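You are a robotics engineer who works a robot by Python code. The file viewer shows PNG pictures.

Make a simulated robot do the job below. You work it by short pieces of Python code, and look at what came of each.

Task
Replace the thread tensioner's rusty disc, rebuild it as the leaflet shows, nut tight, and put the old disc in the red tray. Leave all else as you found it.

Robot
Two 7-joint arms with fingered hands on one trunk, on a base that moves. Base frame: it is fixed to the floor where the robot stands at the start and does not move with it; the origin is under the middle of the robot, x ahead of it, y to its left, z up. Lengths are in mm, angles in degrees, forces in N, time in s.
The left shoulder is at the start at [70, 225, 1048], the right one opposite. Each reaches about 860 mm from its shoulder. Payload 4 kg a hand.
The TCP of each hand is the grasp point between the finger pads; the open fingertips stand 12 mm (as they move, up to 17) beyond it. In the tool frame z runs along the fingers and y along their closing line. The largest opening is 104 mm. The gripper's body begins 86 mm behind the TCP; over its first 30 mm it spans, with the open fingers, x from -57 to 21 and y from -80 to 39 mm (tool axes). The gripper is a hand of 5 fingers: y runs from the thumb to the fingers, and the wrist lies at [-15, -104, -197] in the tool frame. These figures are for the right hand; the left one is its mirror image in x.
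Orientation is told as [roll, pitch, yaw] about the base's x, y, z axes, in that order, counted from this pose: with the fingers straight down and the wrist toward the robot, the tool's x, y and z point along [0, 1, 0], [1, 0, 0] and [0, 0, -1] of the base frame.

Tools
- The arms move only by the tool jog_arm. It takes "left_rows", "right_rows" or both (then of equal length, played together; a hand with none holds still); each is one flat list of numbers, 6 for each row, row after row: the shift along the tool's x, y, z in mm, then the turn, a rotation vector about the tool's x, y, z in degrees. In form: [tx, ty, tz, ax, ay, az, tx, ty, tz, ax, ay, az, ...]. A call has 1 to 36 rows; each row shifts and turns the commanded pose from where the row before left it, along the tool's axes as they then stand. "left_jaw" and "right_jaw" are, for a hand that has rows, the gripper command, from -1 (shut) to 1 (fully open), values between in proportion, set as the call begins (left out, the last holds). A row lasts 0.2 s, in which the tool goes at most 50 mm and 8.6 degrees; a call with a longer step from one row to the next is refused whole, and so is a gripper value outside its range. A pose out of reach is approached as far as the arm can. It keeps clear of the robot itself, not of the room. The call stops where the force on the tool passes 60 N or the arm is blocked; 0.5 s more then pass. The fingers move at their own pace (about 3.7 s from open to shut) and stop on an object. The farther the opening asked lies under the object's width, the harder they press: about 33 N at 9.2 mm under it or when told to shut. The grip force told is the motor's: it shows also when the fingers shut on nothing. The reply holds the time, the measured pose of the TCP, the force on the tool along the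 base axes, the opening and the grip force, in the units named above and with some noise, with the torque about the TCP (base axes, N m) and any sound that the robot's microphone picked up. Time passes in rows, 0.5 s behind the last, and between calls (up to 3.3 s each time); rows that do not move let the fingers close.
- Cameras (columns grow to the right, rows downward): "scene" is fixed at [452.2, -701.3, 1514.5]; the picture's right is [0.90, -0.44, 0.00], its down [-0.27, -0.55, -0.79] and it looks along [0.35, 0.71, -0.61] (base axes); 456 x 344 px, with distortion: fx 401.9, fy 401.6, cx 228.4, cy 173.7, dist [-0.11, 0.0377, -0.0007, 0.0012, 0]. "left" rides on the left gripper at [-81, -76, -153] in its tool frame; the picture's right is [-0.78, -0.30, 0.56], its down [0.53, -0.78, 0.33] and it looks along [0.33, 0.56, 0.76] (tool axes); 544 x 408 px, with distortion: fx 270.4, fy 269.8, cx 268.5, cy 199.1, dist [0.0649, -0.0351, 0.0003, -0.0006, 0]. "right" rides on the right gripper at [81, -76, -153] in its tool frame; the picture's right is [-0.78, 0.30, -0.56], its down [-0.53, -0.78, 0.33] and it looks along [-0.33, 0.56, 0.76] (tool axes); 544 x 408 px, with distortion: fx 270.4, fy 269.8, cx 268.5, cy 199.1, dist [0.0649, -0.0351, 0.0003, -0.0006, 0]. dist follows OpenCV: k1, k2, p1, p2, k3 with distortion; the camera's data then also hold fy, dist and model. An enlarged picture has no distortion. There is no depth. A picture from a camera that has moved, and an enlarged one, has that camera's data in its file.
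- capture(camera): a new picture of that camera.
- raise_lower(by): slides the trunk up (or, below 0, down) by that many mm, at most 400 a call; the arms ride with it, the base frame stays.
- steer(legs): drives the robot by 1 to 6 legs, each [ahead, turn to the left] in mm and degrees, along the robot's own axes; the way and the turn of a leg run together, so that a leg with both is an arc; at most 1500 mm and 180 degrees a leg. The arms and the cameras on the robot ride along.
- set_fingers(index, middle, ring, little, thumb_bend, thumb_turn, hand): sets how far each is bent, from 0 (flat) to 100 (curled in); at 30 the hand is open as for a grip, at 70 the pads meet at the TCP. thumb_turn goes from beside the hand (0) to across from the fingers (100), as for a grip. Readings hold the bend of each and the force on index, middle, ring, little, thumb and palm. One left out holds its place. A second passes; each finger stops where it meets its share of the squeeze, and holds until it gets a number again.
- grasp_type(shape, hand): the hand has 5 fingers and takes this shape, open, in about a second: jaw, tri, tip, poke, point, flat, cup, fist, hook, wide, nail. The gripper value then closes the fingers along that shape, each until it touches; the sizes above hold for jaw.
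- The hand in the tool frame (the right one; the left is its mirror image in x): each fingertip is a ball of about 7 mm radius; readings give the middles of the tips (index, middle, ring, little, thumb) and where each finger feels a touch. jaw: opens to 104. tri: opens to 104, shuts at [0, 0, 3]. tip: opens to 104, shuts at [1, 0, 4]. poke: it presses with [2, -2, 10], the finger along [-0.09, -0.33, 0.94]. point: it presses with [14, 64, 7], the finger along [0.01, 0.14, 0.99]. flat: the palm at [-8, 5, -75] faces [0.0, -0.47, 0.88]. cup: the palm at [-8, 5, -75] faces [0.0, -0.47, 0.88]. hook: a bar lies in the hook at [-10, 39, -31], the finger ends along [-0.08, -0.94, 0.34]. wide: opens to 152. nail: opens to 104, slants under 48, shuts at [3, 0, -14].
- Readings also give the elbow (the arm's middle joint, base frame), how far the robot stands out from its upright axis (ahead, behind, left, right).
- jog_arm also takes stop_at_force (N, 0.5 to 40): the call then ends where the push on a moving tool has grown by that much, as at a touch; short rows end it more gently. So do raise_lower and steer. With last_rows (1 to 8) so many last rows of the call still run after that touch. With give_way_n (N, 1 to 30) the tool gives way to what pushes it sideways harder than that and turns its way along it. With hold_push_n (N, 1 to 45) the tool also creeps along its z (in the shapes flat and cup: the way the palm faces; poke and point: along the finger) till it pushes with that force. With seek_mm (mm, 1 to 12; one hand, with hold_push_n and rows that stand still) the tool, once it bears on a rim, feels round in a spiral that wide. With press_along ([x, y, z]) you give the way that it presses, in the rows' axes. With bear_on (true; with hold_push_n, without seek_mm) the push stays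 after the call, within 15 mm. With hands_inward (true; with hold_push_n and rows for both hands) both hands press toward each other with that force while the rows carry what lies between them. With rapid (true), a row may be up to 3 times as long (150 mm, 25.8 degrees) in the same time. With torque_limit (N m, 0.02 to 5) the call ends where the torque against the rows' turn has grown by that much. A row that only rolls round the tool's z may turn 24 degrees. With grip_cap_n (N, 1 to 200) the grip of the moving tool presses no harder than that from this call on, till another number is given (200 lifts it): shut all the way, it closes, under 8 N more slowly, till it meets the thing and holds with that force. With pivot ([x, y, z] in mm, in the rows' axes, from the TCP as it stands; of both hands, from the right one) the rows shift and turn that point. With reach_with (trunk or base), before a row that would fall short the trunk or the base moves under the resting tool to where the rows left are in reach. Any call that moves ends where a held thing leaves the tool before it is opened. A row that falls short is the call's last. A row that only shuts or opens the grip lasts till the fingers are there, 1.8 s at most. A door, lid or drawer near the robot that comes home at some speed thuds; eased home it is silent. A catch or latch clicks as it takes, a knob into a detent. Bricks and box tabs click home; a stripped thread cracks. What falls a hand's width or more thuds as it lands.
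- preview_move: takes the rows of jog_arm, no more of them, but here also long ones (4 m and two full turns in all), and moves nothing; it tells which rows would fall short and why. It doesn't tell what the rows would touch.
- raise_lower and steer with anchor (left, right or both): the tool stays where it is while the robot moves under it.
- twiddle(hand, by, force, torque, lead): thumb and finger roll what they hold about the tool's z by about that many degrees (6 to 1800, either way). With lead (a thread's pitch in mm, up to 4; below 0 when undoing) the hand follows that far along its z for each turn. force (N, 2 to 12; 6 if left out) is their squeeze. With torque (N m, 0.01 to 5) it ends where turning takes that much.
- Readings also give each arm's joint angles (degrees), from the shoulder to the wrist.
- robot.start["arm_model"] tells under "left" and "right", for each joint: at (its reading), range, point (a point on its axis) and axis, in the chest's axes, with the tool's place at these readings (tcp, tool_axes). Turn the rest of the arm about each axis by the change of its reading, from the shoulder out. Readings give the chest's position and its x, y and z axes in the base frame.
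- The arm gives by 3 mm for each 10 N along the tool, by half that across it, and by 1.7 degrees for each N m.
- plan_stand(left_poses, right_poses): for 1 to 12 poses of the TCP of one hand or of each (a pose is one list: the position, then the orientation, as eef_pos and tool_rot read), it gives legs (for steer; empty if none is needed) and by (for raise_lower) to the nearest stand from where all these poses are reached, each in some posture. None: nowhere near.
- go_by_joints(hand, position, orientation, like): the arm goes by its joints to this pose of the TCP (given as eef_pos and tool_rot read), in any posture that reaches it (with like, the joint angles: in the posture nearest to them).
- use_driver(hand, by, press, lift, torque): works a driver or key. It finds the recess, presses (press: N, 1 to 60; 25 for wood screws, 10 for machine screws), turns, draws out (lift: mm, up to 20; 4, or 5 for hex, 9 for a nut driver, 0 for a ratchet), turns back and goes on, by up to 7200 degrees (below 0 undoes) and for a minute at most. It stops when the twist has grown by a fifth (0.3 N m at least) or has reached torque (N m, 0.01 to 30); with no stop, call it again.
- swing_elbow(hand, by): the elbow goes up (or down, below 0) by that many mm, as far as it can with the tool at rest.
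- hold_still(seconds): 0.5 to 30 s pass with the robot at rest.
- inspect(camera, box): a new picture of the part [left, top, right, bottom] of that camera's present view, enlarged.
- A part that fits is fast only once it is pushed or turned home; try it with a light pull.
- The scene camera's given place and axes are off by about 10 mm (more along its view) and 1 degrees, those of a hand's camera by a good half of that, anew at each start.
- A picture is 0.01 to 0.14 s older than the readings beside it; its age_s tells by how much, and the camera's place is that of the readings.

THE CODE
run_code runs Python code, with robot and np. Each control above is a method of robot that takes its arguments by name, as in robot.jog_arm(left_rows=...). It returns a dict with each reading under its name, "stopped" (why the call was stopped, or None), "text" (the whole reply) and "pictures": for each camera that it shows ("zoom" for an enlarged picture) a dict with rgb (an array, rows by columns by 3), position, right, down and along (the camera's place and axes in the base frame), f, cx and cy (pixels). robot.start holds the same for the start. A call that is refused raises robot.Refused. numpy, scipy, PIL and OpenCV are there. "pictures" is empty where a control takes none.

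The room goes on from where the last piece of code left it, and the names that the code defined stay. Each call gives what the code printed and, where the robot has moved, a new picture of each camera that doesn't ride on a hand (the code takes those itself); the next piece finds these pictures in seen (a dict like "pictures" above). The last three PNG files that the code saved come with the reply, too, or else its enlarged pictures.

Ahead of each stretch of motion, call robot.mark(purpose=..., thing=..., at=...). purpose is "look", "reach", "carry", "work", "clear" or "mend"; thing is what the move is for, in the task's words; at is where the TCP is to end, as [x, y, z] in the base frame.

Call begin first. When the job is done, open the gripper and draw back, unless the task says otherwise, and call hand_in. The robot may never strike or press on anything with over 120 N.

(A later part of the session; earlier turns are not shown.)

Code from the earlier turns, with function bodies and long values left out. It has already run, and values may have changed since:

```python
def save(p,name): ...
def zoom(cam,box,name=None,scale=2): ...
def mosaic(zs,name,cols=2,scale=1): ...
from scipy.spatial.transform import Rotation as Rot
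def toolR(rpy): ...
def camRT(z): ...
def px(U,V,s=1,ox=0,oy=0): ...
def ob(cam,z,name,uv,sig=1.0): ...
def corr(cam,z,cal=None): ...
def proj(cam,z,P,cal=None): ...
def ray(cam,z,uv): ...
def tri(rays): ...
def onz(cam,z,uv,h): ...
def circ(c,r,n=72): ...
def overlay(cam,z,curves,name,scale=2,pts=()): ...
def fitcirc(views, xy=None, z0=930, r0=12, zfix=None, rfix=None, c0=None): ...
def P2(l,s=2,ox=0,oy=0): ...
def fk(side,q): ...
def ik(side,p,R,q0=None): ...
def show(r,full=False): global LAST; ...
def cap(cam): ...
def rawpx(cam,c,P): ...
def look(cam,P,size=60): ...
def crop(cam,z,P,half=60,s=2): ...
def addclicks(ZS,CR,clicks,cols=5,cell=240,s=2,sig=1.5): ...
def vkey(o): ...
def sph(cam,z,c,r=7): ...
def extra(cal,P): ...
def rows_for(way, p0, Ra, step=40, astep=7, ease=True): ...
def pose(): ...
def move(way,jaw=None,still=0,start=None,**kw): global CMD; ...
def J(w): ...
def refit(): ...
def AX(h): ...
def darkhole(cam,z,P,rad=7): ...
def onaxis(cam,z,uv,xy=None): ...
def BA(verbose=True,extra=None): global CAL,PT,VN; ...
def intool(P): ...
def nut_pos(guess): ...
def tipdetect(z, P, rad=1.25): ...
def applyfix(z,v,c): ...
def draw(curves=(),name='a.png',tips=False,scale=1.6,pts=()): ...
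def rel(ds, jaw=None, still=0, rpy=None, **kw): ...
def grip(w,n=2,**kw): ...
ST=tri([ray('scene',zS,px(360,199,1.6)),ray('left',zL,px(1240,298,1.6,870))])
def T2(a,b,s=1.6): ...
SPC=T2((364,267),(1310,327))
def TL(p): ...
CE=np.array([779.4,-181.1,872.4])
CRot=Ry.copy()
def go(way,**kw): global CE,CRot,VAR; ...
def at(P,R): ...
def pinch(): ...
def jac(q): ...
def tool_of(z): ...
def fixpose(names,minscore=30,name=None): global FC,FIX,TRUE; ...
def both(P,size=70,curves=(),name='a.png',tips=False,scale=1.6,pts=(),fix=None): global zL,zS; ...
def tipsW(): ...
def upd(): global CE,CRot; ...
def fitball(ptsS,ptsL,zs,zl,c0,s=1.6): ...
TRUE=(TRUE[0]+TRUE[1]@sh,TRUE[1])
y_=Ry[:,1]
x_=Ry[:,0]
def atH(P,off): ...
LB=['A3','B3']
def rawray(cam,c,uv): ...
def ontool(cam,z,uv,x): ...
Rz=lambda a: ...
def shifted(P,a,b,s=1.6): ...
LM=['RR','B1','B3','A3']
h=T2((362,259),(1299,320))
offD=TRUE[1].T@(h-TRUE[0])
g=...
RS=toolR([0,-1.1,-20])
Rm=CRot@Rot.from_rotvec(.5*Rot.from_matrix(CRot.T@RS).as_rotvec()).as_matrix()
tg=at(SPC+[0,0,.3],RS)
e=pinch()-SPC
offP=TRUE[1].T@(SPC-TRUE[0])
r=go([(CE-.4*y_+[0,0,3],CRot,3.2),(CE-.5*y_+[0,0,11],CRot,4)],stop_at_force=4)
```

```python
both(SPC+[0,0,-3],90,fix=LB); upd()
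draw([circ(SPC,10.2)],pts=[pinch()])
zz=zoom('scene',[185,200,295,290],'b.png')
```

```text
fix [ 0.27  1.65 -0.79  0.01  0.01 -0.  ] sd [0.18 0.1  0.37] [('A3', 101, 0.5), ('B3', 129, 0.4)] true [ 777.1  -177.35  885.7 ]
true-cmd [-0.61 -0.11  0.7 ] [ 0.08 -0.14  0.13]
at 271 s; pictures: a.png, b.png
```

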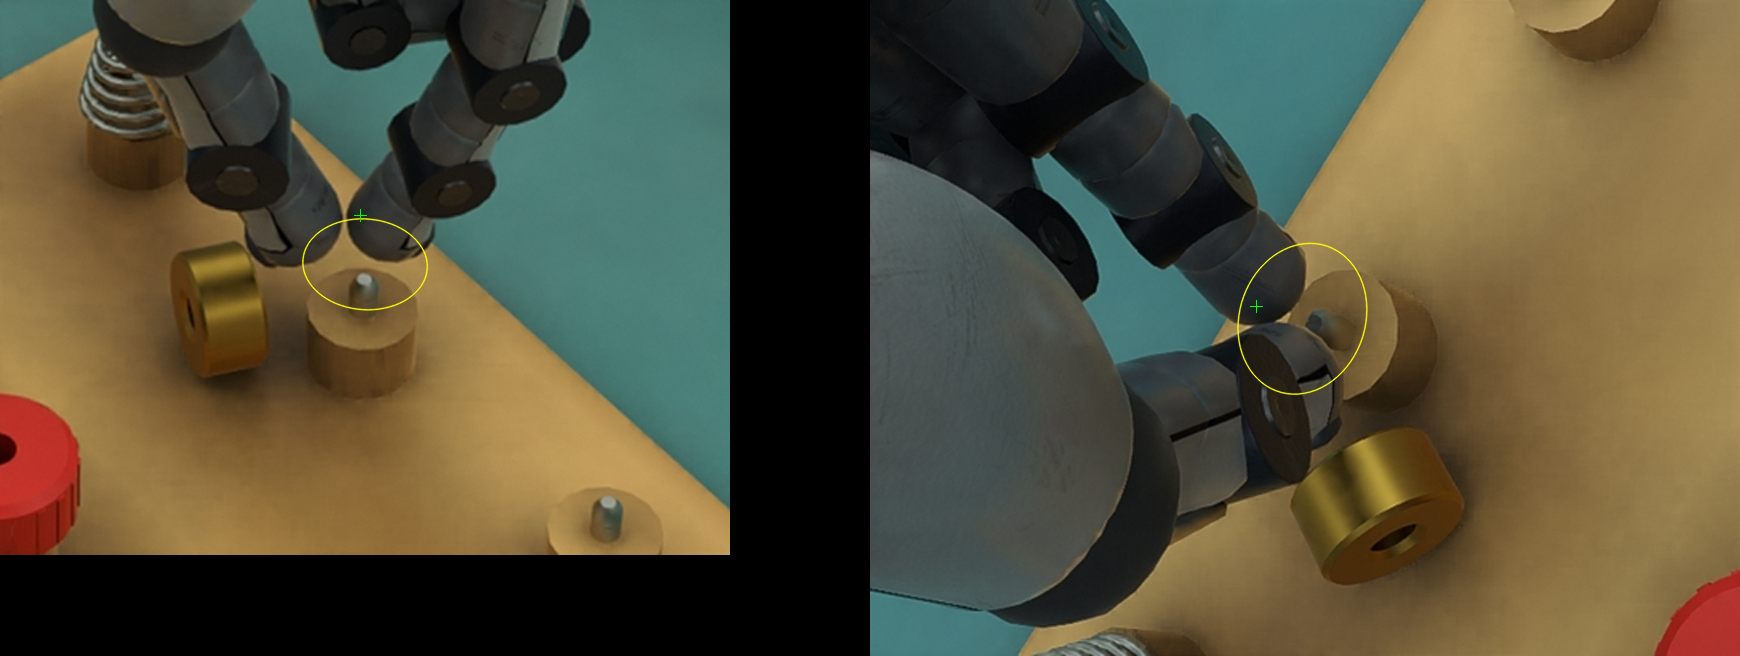

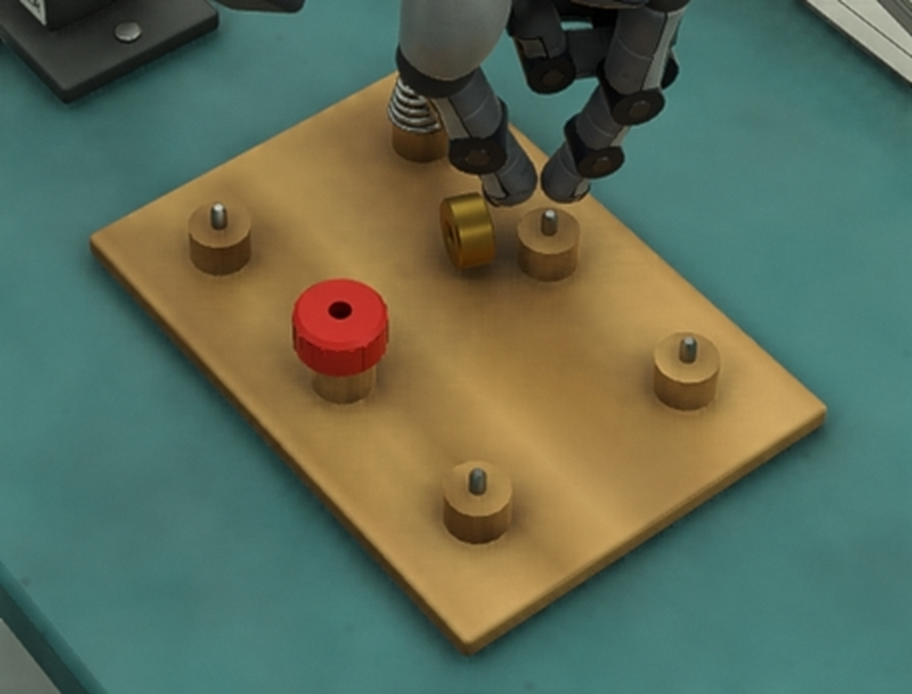

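```python
zS_old,zL_old=zS,zL
both(SPC+[0,0,-3],90,fix=LB)
draw([])
zz=zoom('scene',[185,200,295,290],'b.png')
```

```text
fix [ 0.27  1.65 -0.79  0.01  0.01 -0.  ] sd [0.18 0.1  0.37] [('A3', 104, 0.5), ('B3', 126, 0.4)] true [ 777.1  -177.35  885.7 ]
at 271 s; pictures: a.png, b.png
```

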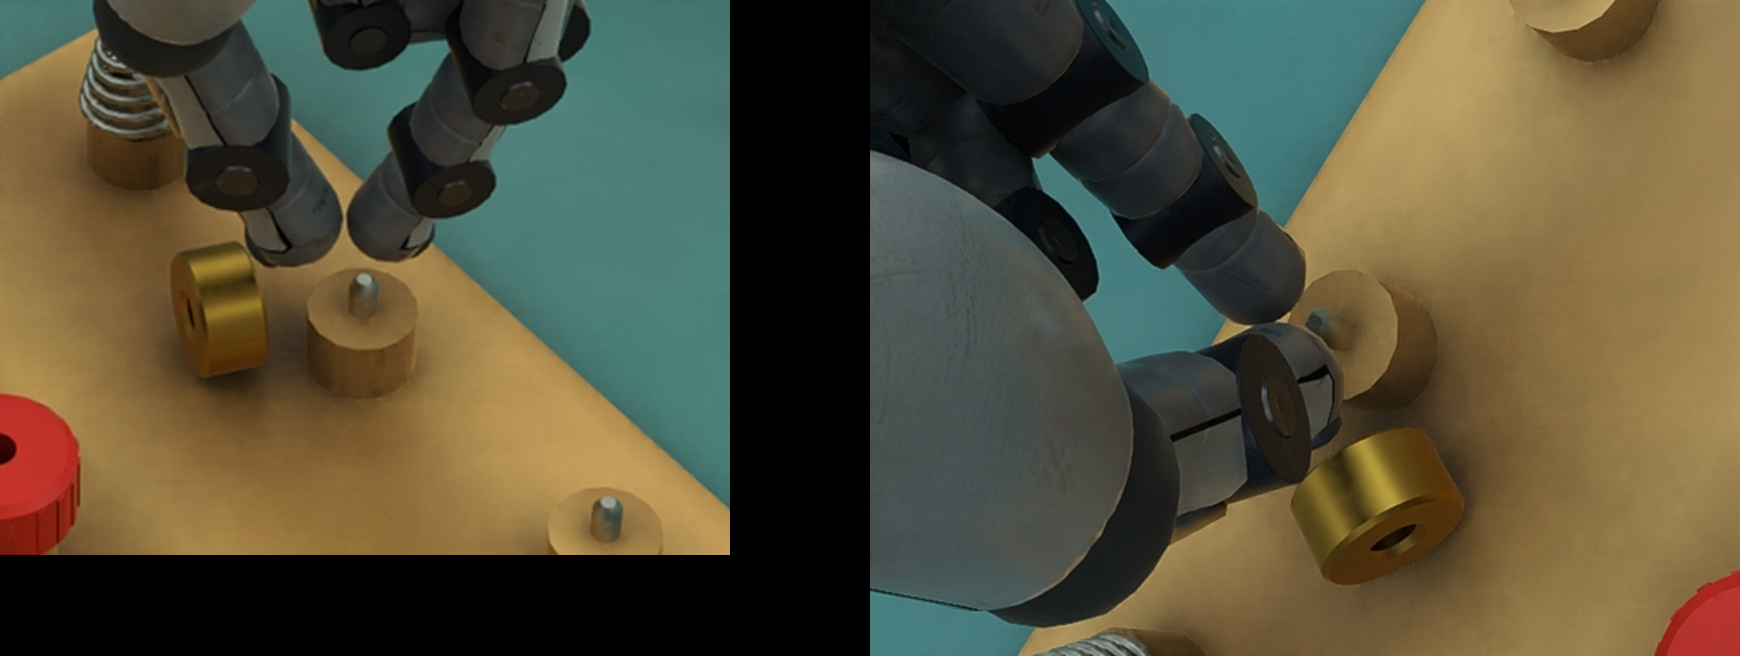

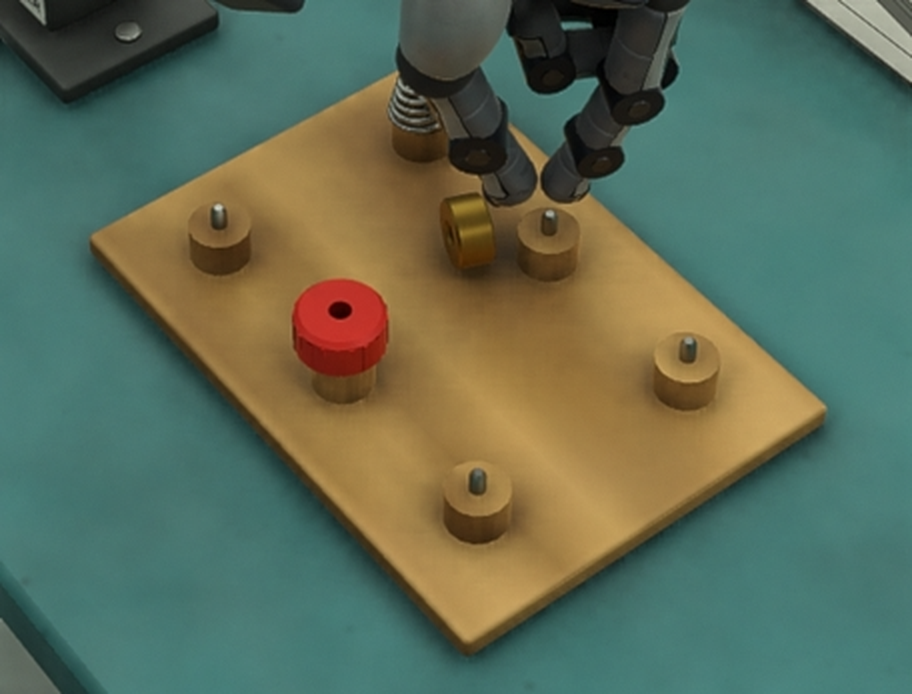

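```python
F0=T2((192,316),(1394,538))
def cyl(c,az,r=10.4,hh=5):
    a=np.array([np.cos(np.radians(az)),np.sin(np.radians(az)),0]); b=np.array([-a[1],a[0],0]); th=np.linspace(0,2*np.pi,72)
    ring=lambda s,rr: c+s*a+rr*(np.outer(np.cos(th),b)+np.outer(np.sin(th),[0,0,1]))
    return [ring(-hh+.6,r),ring(hh-.6,r),ring(-hh,4.3)],a,b
az=-14; a=np.array([np.cos(np.radians(az)),np.sin(np.radians(az)),0]); C=F0+5*a
both(C,45,fix=LB)
draw(cyl(C,az)[0]); print(C)
```

```text
pt [ 754.05 -164.55  857.23] tool [  4.14 -26.49  28.05] miss 0.09
fix [ 0.27  1.65 -0.79  0.01  0.01 -0.  ] sd [0.18 0.1  0.37] [('A3', 98, 0.5), ('B3', 134, 0.4)] true [ 777.1  -177.35  885.7 ]
[ 758.9  -165.75  857.23]
at 271 s; pictures: a.png
```

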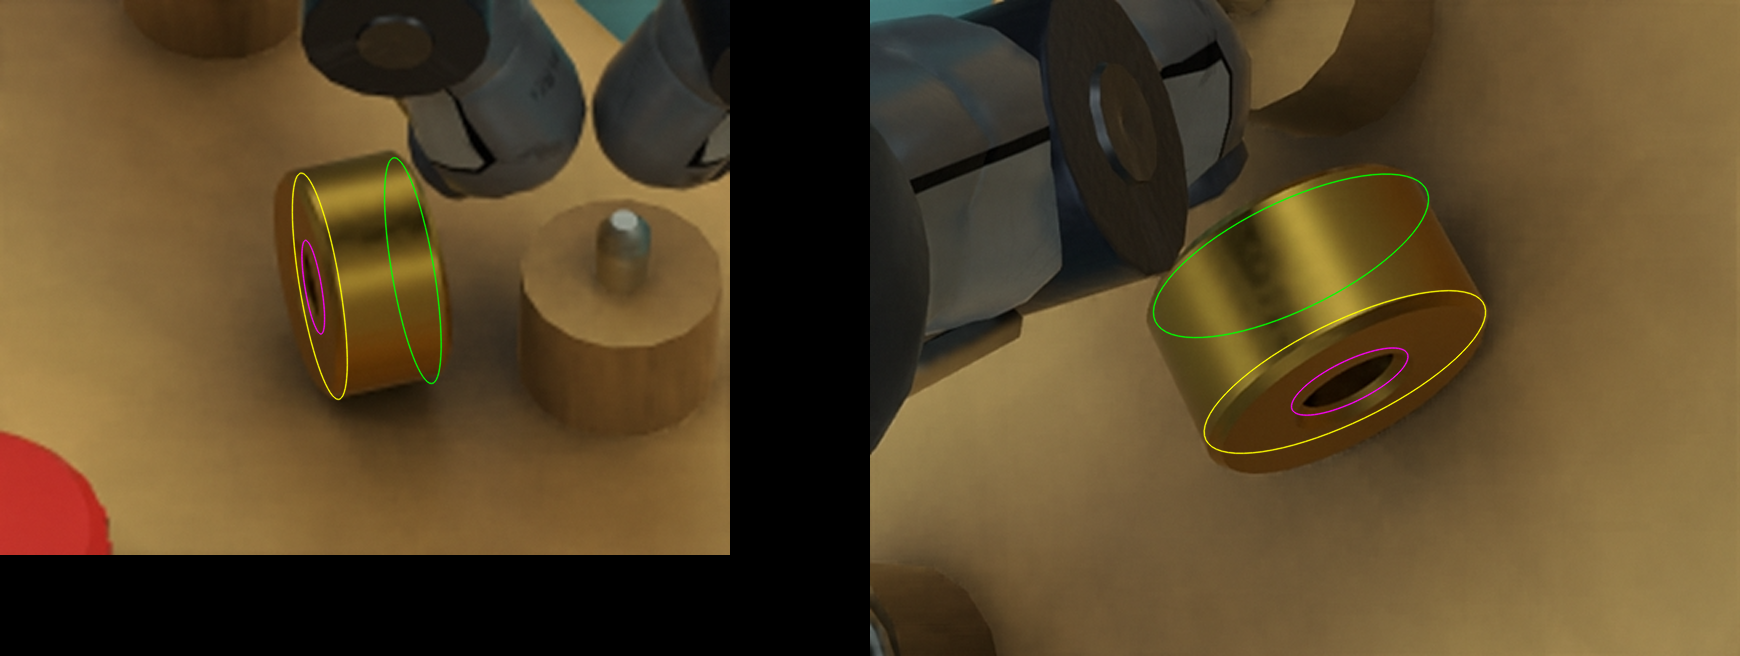

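```python
az=-11; C=np.array([758.7,-165.5,858.2]); cv,a,b=cyl(C,az,10.4,5.5)
IDX=np.array([0.2,27.8,3.9]); face=C+5.5*a
P1=np.r_[(face+9.3*a)[:2],881.5]; P2_=np.r_[P1[:2],869.8]
robot.mark(purpose='mend',thing='spacer',at=atH(P2_-14*a+[0,0,2.5],IDX).tolist())
r=go([(atH(P1,IDX),CRot,4.5)],jaw=J(40))
print(r['left_finger_gap']); assert r['left_finger_gap']>36
r=go([(atH(P2_,IDX),CRot,4)],stop_at_force=2)
both(C+[0,0,6],70,fix=LB); upd(); print(TL(IDX)-P2_)
draw(cv,tips=True)
```

```text
t 272.7 pos [745.1, -160.2, 884.6] rot [0.0, -0.9, -20.1] F [0.1, 0.5, -0.2] gap 39.9 grip 0.1 ff [0.0, 0.0, 0.1, 0.0, 0.0, 0.0] stop None
   | left joints allow a turn about the tool's z of: [120.0, -110.0]
   err [-1.88 -1.21 -0.36] tips [0.1, 27.1, 4.7] [-0.2, -28.1, 2.9] chest 1046.1
39.9
t 273.7 pos [746.2, -159.1, 873.1] rot [0.0, -0.8, -20.1] F [1.2, 0.8, 0.3] gap 39.9 grip 0.1 ff [0.0, 0.0, 0.1, 0.0, 0.0, 0.0] stop None
   | left joints allow a turn about the tool's z of: [120.0, -110.0]
   err [-0.78 -0.11 -0.16] tips [0.1, 27.1, 4.7] [-0.2, -28.1, 2.9] chest 1046.1
fix [ 0.65  1.05 -0.01  0.    0.   -0.  ] sd [0.24 0.12 0.36] [('A3', 95, 0.2), ('B3', 127, 0.3)] true [ 746.84 -158.55  873.33]
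true-cmd [-0.14  0.44  0.07] [-0.   -0.08  0.05]
[-0.12  0.46  0.11]
at 274 s; pictures: scene, a.png
```

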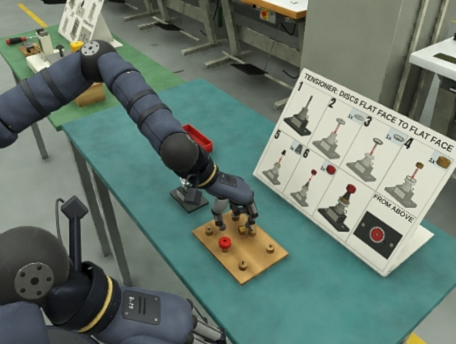

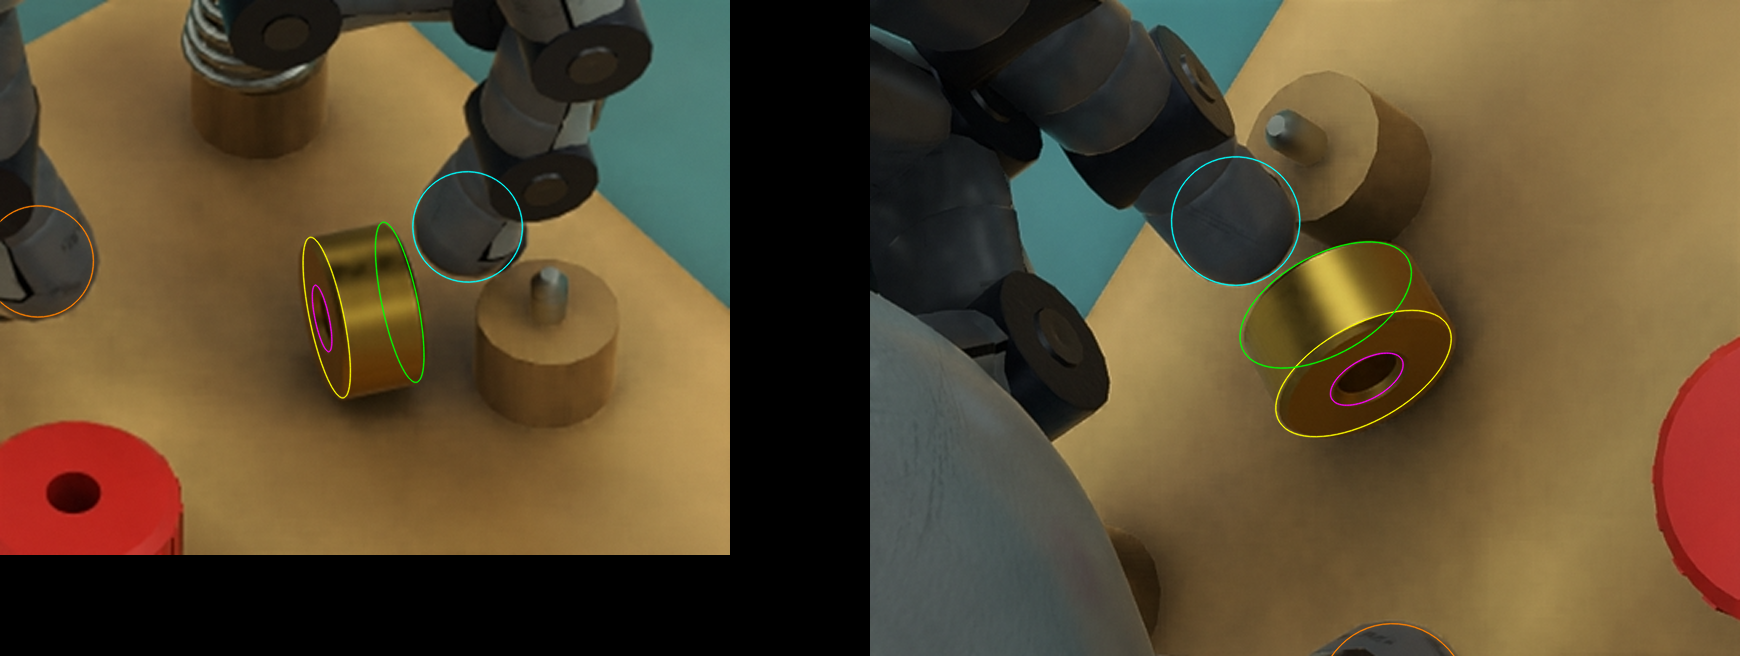

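```python
p=CE-.3*b
r=go([(p-2.3*a+[0,0,-.6],CRot,3),(p-7.3*a+[0,0,1.3],CRot,3),(p-14.5*a+[0,0,2.0],CRot,3)],stop_at_force=3,still=1)
both(C-12*a,70,fix=LB); upd()
draw([])
```

```text
t 275.5 pos [732.1, -156.1, 875.2] rot [0.0, -0.8, -20.1] F [-0.4, 0.3, 0.0] gap 39.9 grip 0.0 ff [0.1, 0.0, 0.1, 0.0, 0.1, 0.1] stop None
   | left joints allow a turn about the tool's z of: [140.0, -120.0]
   err [-0.45 -0.02 -0.13] tips [0.1, 27.1, 4.7] [-0.2, -28.1, 2.9] chest 1046.0
fix [ 0.69  1.3  -0.02  0.    0.01  0.01] sd [0.27 0.12 0.37] [('A3', 98, 0.2), ('B3', 132, 0.3)] true [ 732.26 -156.32  875.6 ]
true-cmd [-0.29 -0.24  0.26] [ 0.02  0.02 -0.03]
at 275 s; pictures: scene, a.png
```

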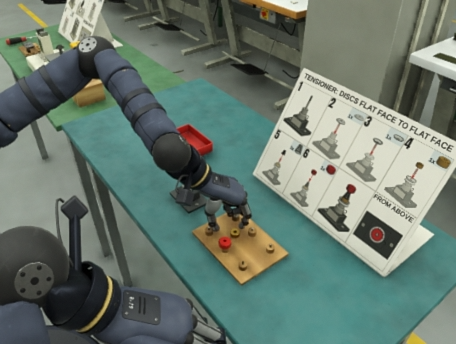

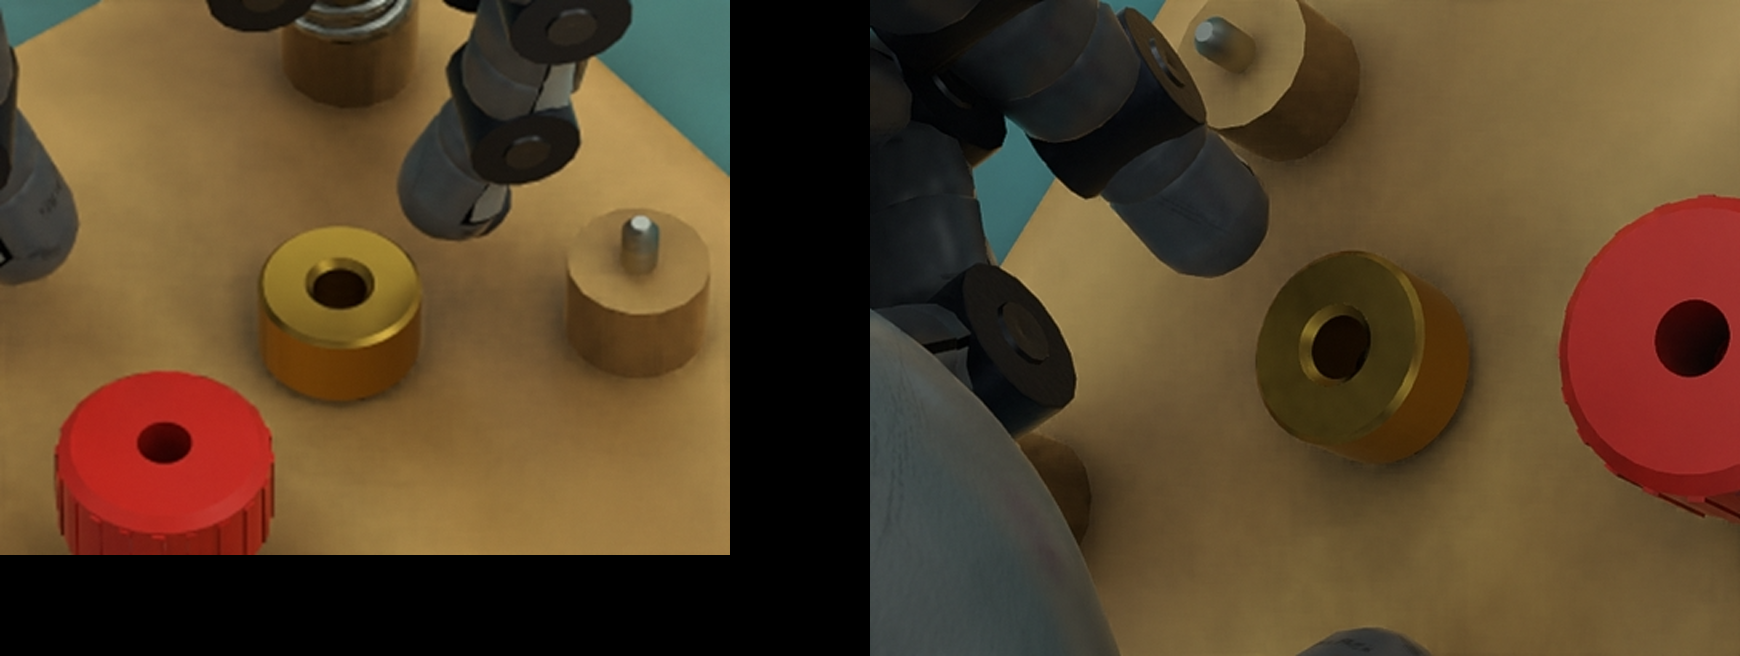

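```python
SP=T2((340,284),(1335,344))
PIN=np.array([-.2,-.6,3.5])
robot.mark(purpose='mend',thing='spacer',at=at([SP[0],SP[1],856.8],CRot).tolist())
r=go([(at([SP[0],SP[1],868],CRot),CRot,5)],jaw=J(31))
r=go([(at([SP[0],SP[1],860],CRot),CRot,4),(at([SP[0],SP[1],856.3],CRot),CRot,1.2)],stop_at_force=1.8)
both(SP,55,fix=LB); upd(); e=pinch()-SP; print(e@x_,e@y_,e[2])
draw([circ(SP,10.2)],pts=[pinch()])
```

```text
pt [ 743.27 -163.33  858.68] tool [-2.86 12.46 17.12] miss 0.07
t 276.5 pos [744.5, -163.4, 870.9] rot [0.0, -0.8, -20.1] F [-0.6, -0.3, -1.1] gap 30.1 grip 0.2 ff [0.1, 0.0, 0.0, 0.1, 0.0, 0.1] stop None
   | left joints allow a turn about the tool's z of: [120.0, -110.0]
   err [ 0.66 -0.06 -0.61] tips [-1.5, 19.8, 2.3] [0.4, -20.2, 3.1] chest 1046.0
t 277.6 pos [744.2, -163.3, 868.0] rot [0.0, -0.8, -20.1] F [-0.8, 0.1, 0.0] gap 30.7 grip 0.0 ff [1.4, 0.1, 0.1, 0.0, 0.1, 0.0] stop stopped in row 3 (left hand): the force on the tool changed by as much as was asked; the commanded pose now lies on the row's line, as far along as the tool got
   | left_touch: [[-4.4, 28.2, 6.9], -, -, -, -]
   | left joints allow a turn about the tool's z of: [120.0, -110.0]
   | stopped in row 3 (left hand): the force on the tool changed by as much as was asked; the commanded pose now lies on the row's line, as far along as the tool got
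   err [0.36 0.04 8.19] tips [0.4, 22.5, 4.8] [-0.1, -24.3, 2.9] chest 1046.0
fix [ 0.54  1.28 -0.07  0.    0.01  0.  ] sd [0.25 0.11 0.35] [('A3', 86, 0.2), ('B3', 115, 0.2)] true [ 744.04 -163.41  866.95]
true-cmd [ 0.2  -0.07 -1.05] [-0.04  0.04 -0.04]
-0.001958191808693407 0.20038911313048224 4.752782527351542
at 278 s; pictures: scene, a.png
```

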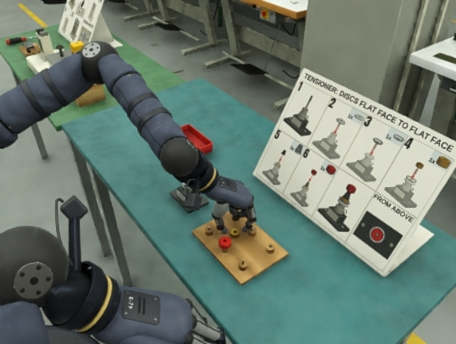

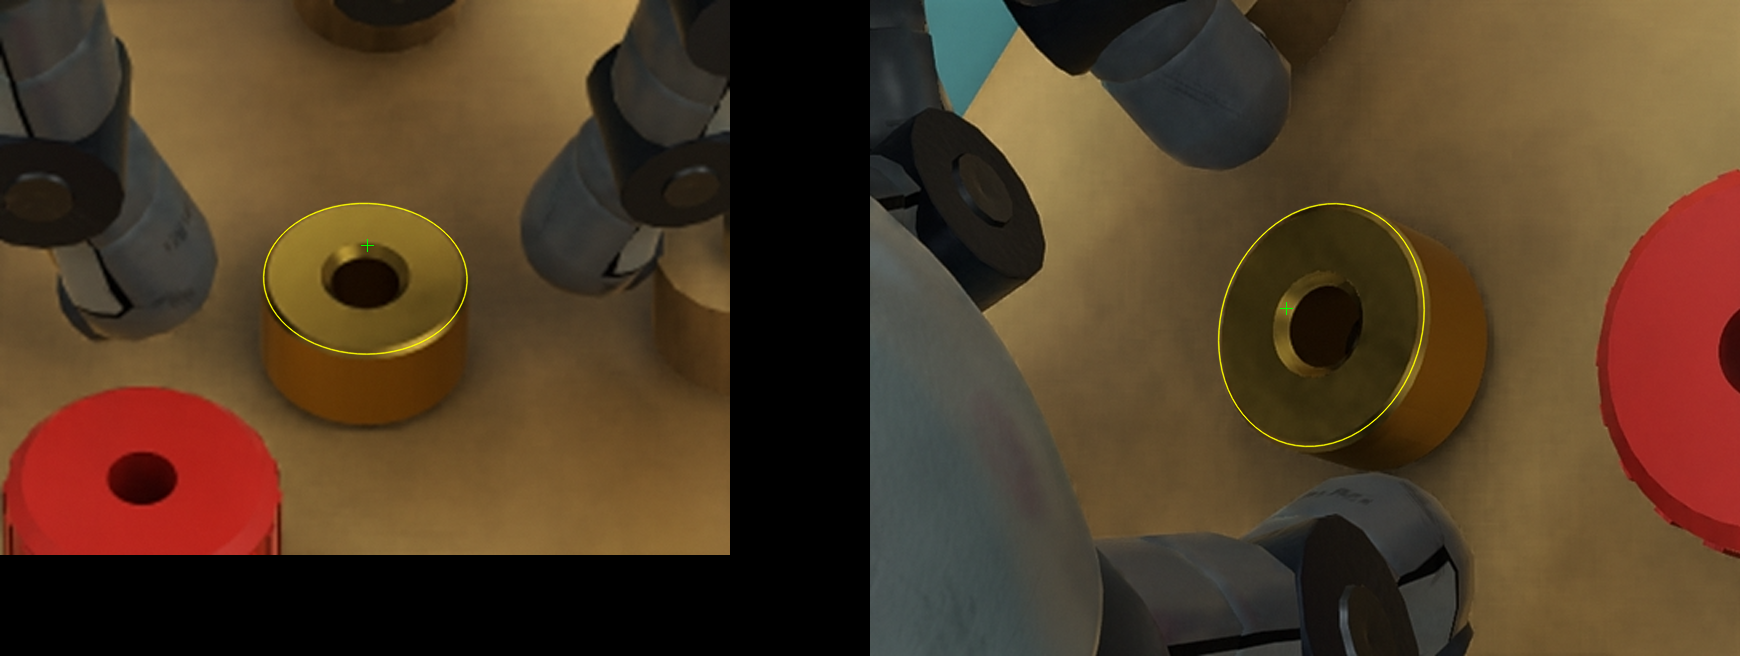

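```python
R2=Rz(-25)@CRot; R1=Rz(-7)@CRot
r=go([(at([SP[0]-.7,SP[1]+.3,865.5],R1),R1,5),(at([SP[0],SP[1],864],R2),R2,5)],jaw=J(27))
fixpose(LB); upd()
r=go([(at([SP[0],SP[1],860],CRot),CRot,2.5),(at([SP[0],SP[1],856.3],CRot),CRot,1.2)],stop_at_force=1.8)
both(SP,55,fix=LB); upd(); e=CRot.T@(pinch()-SP); print(e)
draw([circ(SP,10.2)],pts=[pinch()])
```

```text
t 278.8 pos [744.1, -164.2, 868.9] rot [-0.1, -0.8, -45.1] F [-0.1, 0.3, -0.4] gap 28.5 grip 0.1 ff [0.0, 0.0, 0.0, 0.0, 0.0, 0.0] stop None
   | left joints allow a turn about the tool's z of: [100.0, -140.0]
   err [ 0.31 -0.62  1.39] tips [0.5, 20.2, 3.6] [0.6, -21.6, 3.2] chest 1045.8
fix [-0.26  1.35 -1.25  0.01  0.01 -0.  ] sd [0.27 0.2  0.37] [('A3', 86, 0.4), ('B3', 104, 0.2)] true [ 743.88 -163.7   868.3 ]
true-cmd [ 0.09 -0.13  0.79] [-0.04  0.09  0.05]
t 280.1 pos [743.9, -163.5, 859.9] rot [-0.1, -0.8, -44.9] F [0.2, -0.2, -0.7] gap 28.6 grip 0.1 ff [0.1, 0.0, 0.0, 0.0, 0.5, 0.0] stop None
   | left_touch: [-, -, -, -, [-4.6, -24.2, 12.4]]
   | left joints allow a turn about the tool's z of: [100.0, -140.0]
   err [0.1  0.07 0.09] tips [0.5, 20.2, 3.6] [0.6, -21.6, 3.2] chest 1045.8
fix [ 1.03  1.05  0.06 -0.    0.01  0.01] sd [0.27 0.2  0.33] [('A3', 77, 0.3), ('B3', 112, 0.4)] true [ 744.09 -162.88  860.48]
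true-cmd [0.29 0.69 0.67] [-0.07  0.07  0.1 ]
[ 0.69 -0.31  1.71]
at 280 s; pictures: scene, a.png
```

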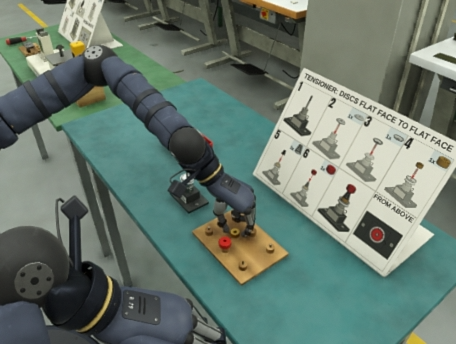

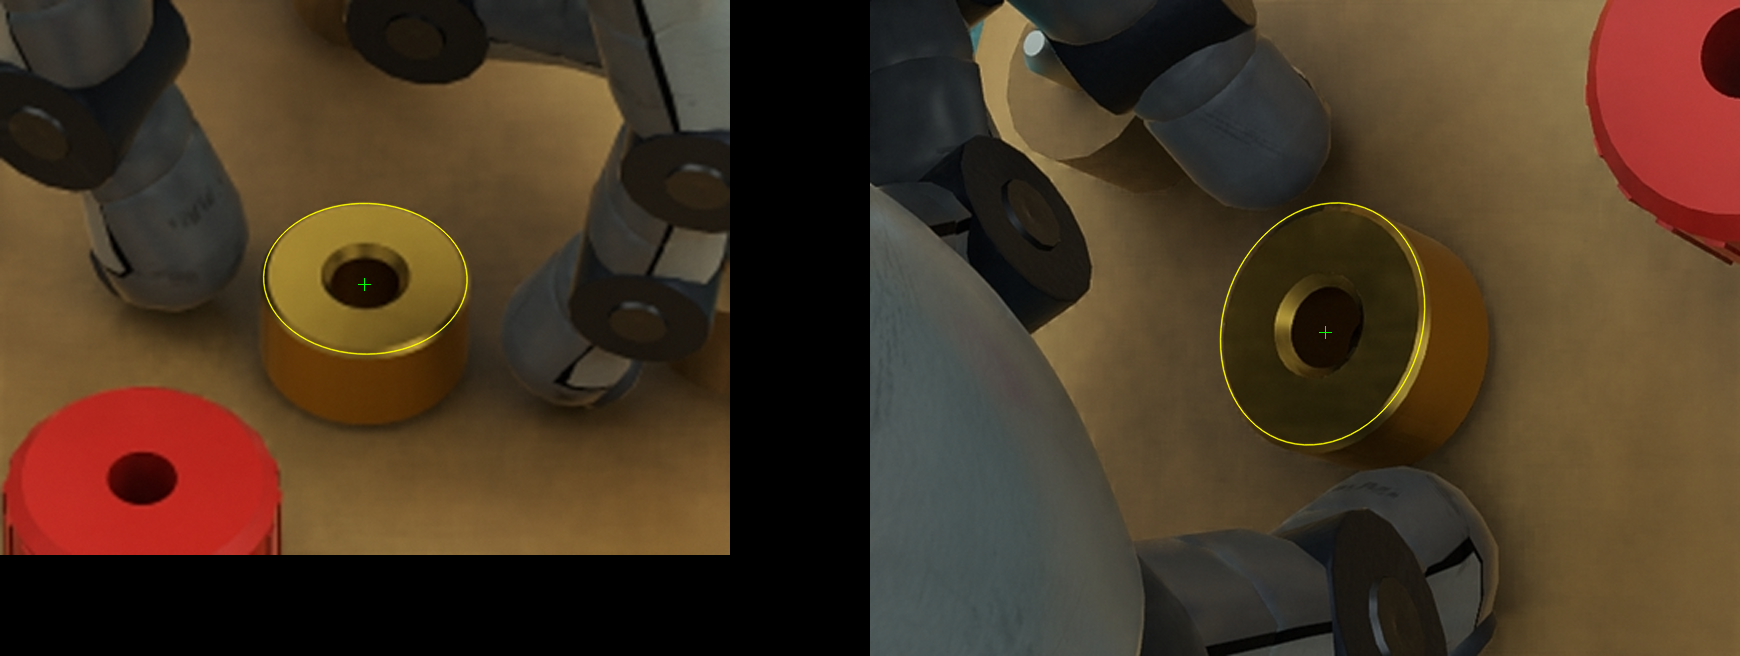

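```python
r=grip(0,1,grip_cap_n=5)
assert 13<r['left_finger_gap']<19
robot.mark(purpose='carry',thing='spacer',at=AX(919.5).tolist())
r=go([(CE+[0,0,6],CRot,3)])
both(SP+[0,0,4],55,fix=LB); upd()
draw([circ(SP+[0,0,6],10.2),circ(SP+[0,0,-4.4],10.4)],pts=[pinch()])
```

```text
t 281.4 pos [743.9, -163.2, 860.1] rot [-0.1, -0.8, -44.7] F [0.9, -0.3, 0.6] gap 18.6 grip 4.4 ff [4.0, 0.0, 0.1, 0.0, 5.2, 0.1] stop None
   | left_mean force: [0.21, -0.08, 0.76]
   | left_touch: [[-1.1, 9.1, 4.6], -, -, -, [-1.4, -12.6, 5.4]]
   | left joints allow a turn about the tool's z of: [100.0, -140.0]
   tips [-1.0, 14.1, 4.2] [-0.6, -17.3, 3.0] [9.8, -4.0, -51.0]
t 282.2 pos [744.1, -162.8, 866.9] rot [-0.1, -0.8, -44.7] F [0.2, 0.4, -0.5] gap 18.3 grip 5.0 ff [3.8, 0.0, 0.0, 0.0, 3.7, 0.0] stop None
   | left_touch: [[-0.9, 9.5, 4.2], -, -, -, [-0.6, -10.8, 2.4]]
   | left joints allow a turn about the tool's z of: [100.0, -140.0]
   err [0.01 0.08 0.42] tips [-1.0, 14.1, 4.2] [-1.1, -17.4, 2.7] chest 1045.7
fix [ 0.98  0.97  0.12 -0.    0.01  0.02] sd [0.26 0.19 0.34] [('A3', 93, 0.3), ('B3', 108, 0.4)] true [ 743.62 -162.5   866.77]
true-cmd [-0.47  0.38  0.29] [ 0.02 -0.07  0.06]
at 282 s; pictures: scene, a.png
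```

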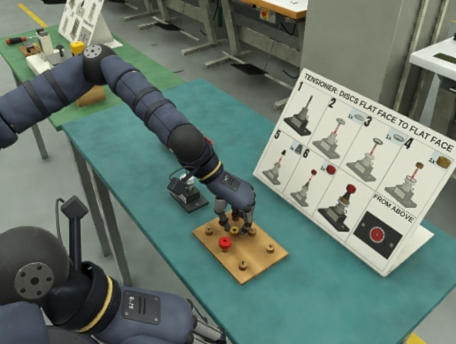

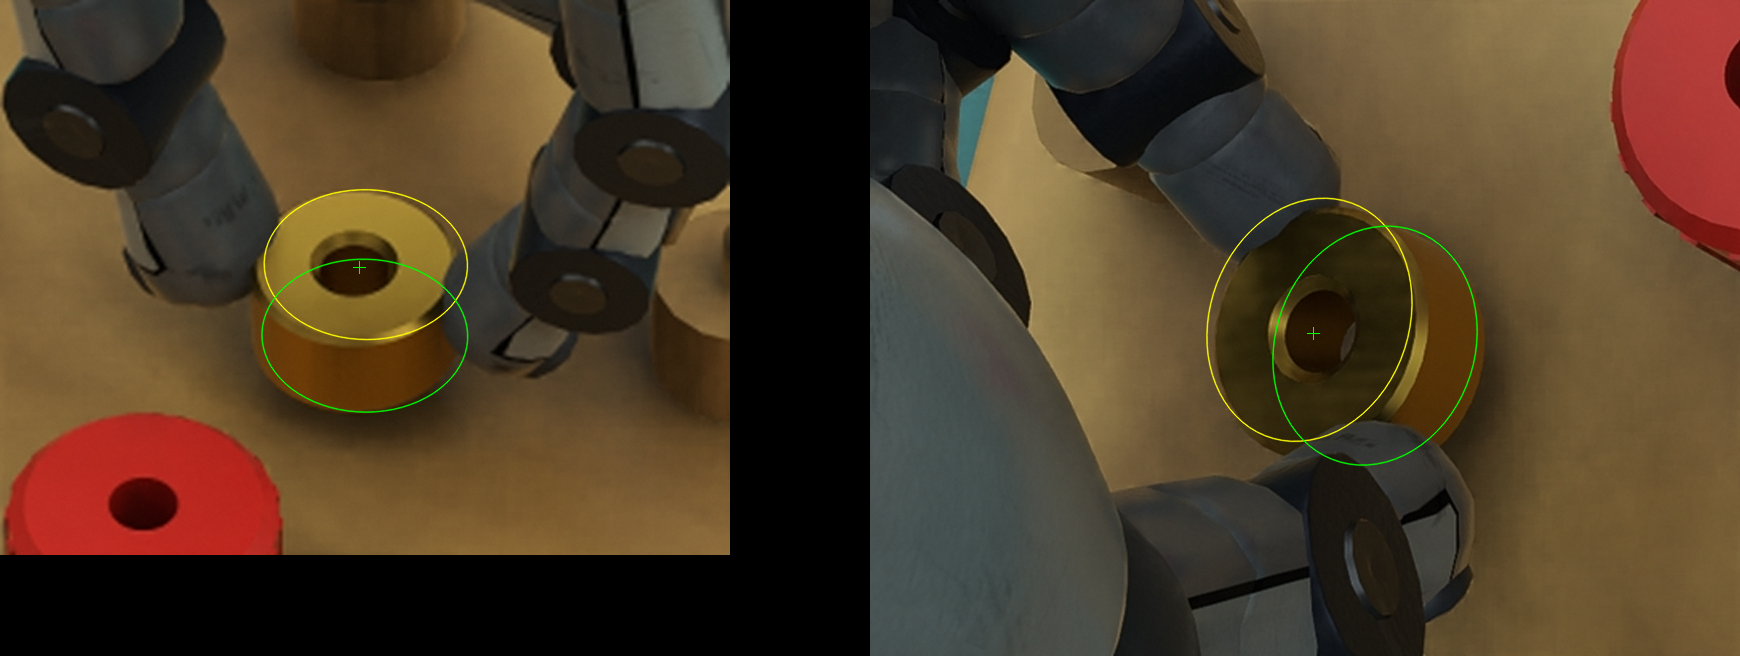

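```python
h=T2((354,264),(1314,329)); offP=TRUE[1].T@(h-TRUE[0])
Rs=Rz(22)@CRot; tg=ST+[0,.8,16.3]-Rs@offP
r=go([(CE+[0,0,28],CRot,10),([728,-100,948],Rz(9)@CRot,24),(tg+[7,-24,11],Rz(-1)@Rs,22),(tg+[0,0,9],Rs,13),(tg,Rs,4.6)],still=1)
LM=['RR','RL','B1','A2','B3','A3']
both(AX(952),55,fix=LM); upd(); g=TRUE[0]+TRUE[1]@offP; print(g-ST)
draw([circ(g,4.3),circ(g-[0,0,.6],10.4),circ(g-[0,0,10.2],10.4),circ(ST,1.8)])
```

```text
pt [ 742.34 -162.64  864.37] tool [-0.99 -0.85  2.38] miss 0.03
t 285.6 pos [702.3, 0.6, 963.0] rot [0.2, -1.0, -23.3] F [0.8, 0.2, 0.1] gap 18.2 grip 5.1 ff [4.0, 0.1, 0.1, 0.0, 3.8, 0.1] stop None
   | left_touch: [[-1.0, 11.6, 3.7], -, -, -, [-0.7, -9.9, 3.1]]
   | left joints allow a turn about the tool's z of: [200.0, -150.0]
   err [ 1.01 -1.7  -0.06] tips [-0.1, 16.4, 4.0] [-1.9, -15.8, 1.5] chest 1045.6
fix [-0.23  1.72 -0.27  0.06  0.04 -0.01] sd [0.19 0.15 0.29] [('RR', 110, 0.4), ('RL', 99, 1.2), ('B1', 115, 0.4), ('A2', 94, 0.4), ('B3', 83, 0.3), ('A3', 102, 0.5)] true [701.64   0.43 962.88]
true-cmd [ 0.35 -1.87 -0.18] [ 0.33 -0.25 -0.35]
[ 0.36 -1.05 16.11]
at 286 s; pictures: scene, a.png
```

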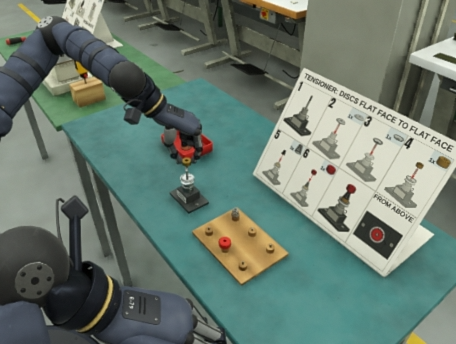

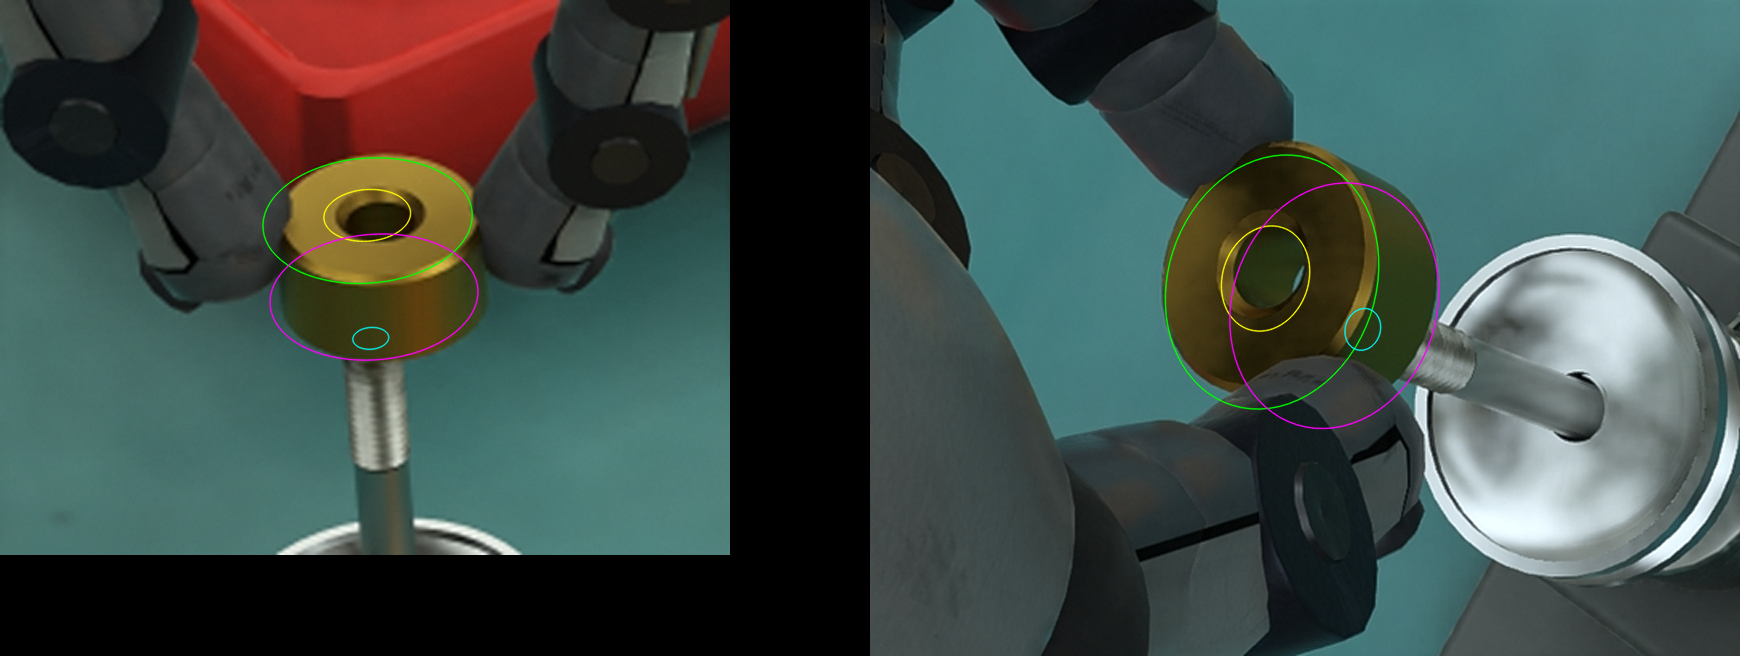

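```python
h=T2((380,213),(1261,262)); offP=TRUE[1].T@(h-TRUE[0]); e=ST+[0,0,12]-h+.25*y_; print(e)
e[1]-=.7
r=go([(CE+[e[0],e[1],-2],CRot,3),(CE+e,CRot,2.5)])
both(AX(950),55,fix=LM); upd(); g=TRUE[0]+TRUE[1]@offP; print(g-ST)
draw([circ(g,4.3),circ(g-[0,0,.6],10.4),circ(g-[0,0,10.2],10.4),circ(ST,1.8)])
```

```text
pt [701.62  -0.88 960.74] tool [-1.22  0.46  2.14] miss 0.13
[-1.23  1.68 -4.38]
t 286.5 pos [700.7, 2.2, 958.3] rot [0.2, -1.1, -23.3] F [-0.2, -0.4, 0.4] gap 18.2 grip 5.4 ff [3.9, 0.0, 0.0, 0.0, 3.9, 0.1] stop None
   | left_touch: [[-1.2, 11.1, 4.3], -, -, -, [-0.7, -10.7, 3.3]]
   | left joints allow a turn about the tool's z of: [200.0, -140.0]
   err [ 0.28  0.79 -0.2 ] tips [-0.1, 16.4, 4.0] [-1.9, -15.8, 1.5] chest 1045.6
fix [0.46 1.34 0.03 0.02 0.01 0.01] sd [0.18 0.15 0.27] [('RR', 109, 0.4), ('RL', 106, 0.7), ('B1', 116, 0.3), ('A2', 100, 0.3), ('B3', 96, 0.2), ('A3', 98, 0.1)] true [700.84   1.44 958.34]
true-cmd [ 0.43  0.03 -0.15] [0.01 0.01 0.  ]
[ 0.66 -0.76 11.84]
at 286 s; pictures: scene, a.png
```

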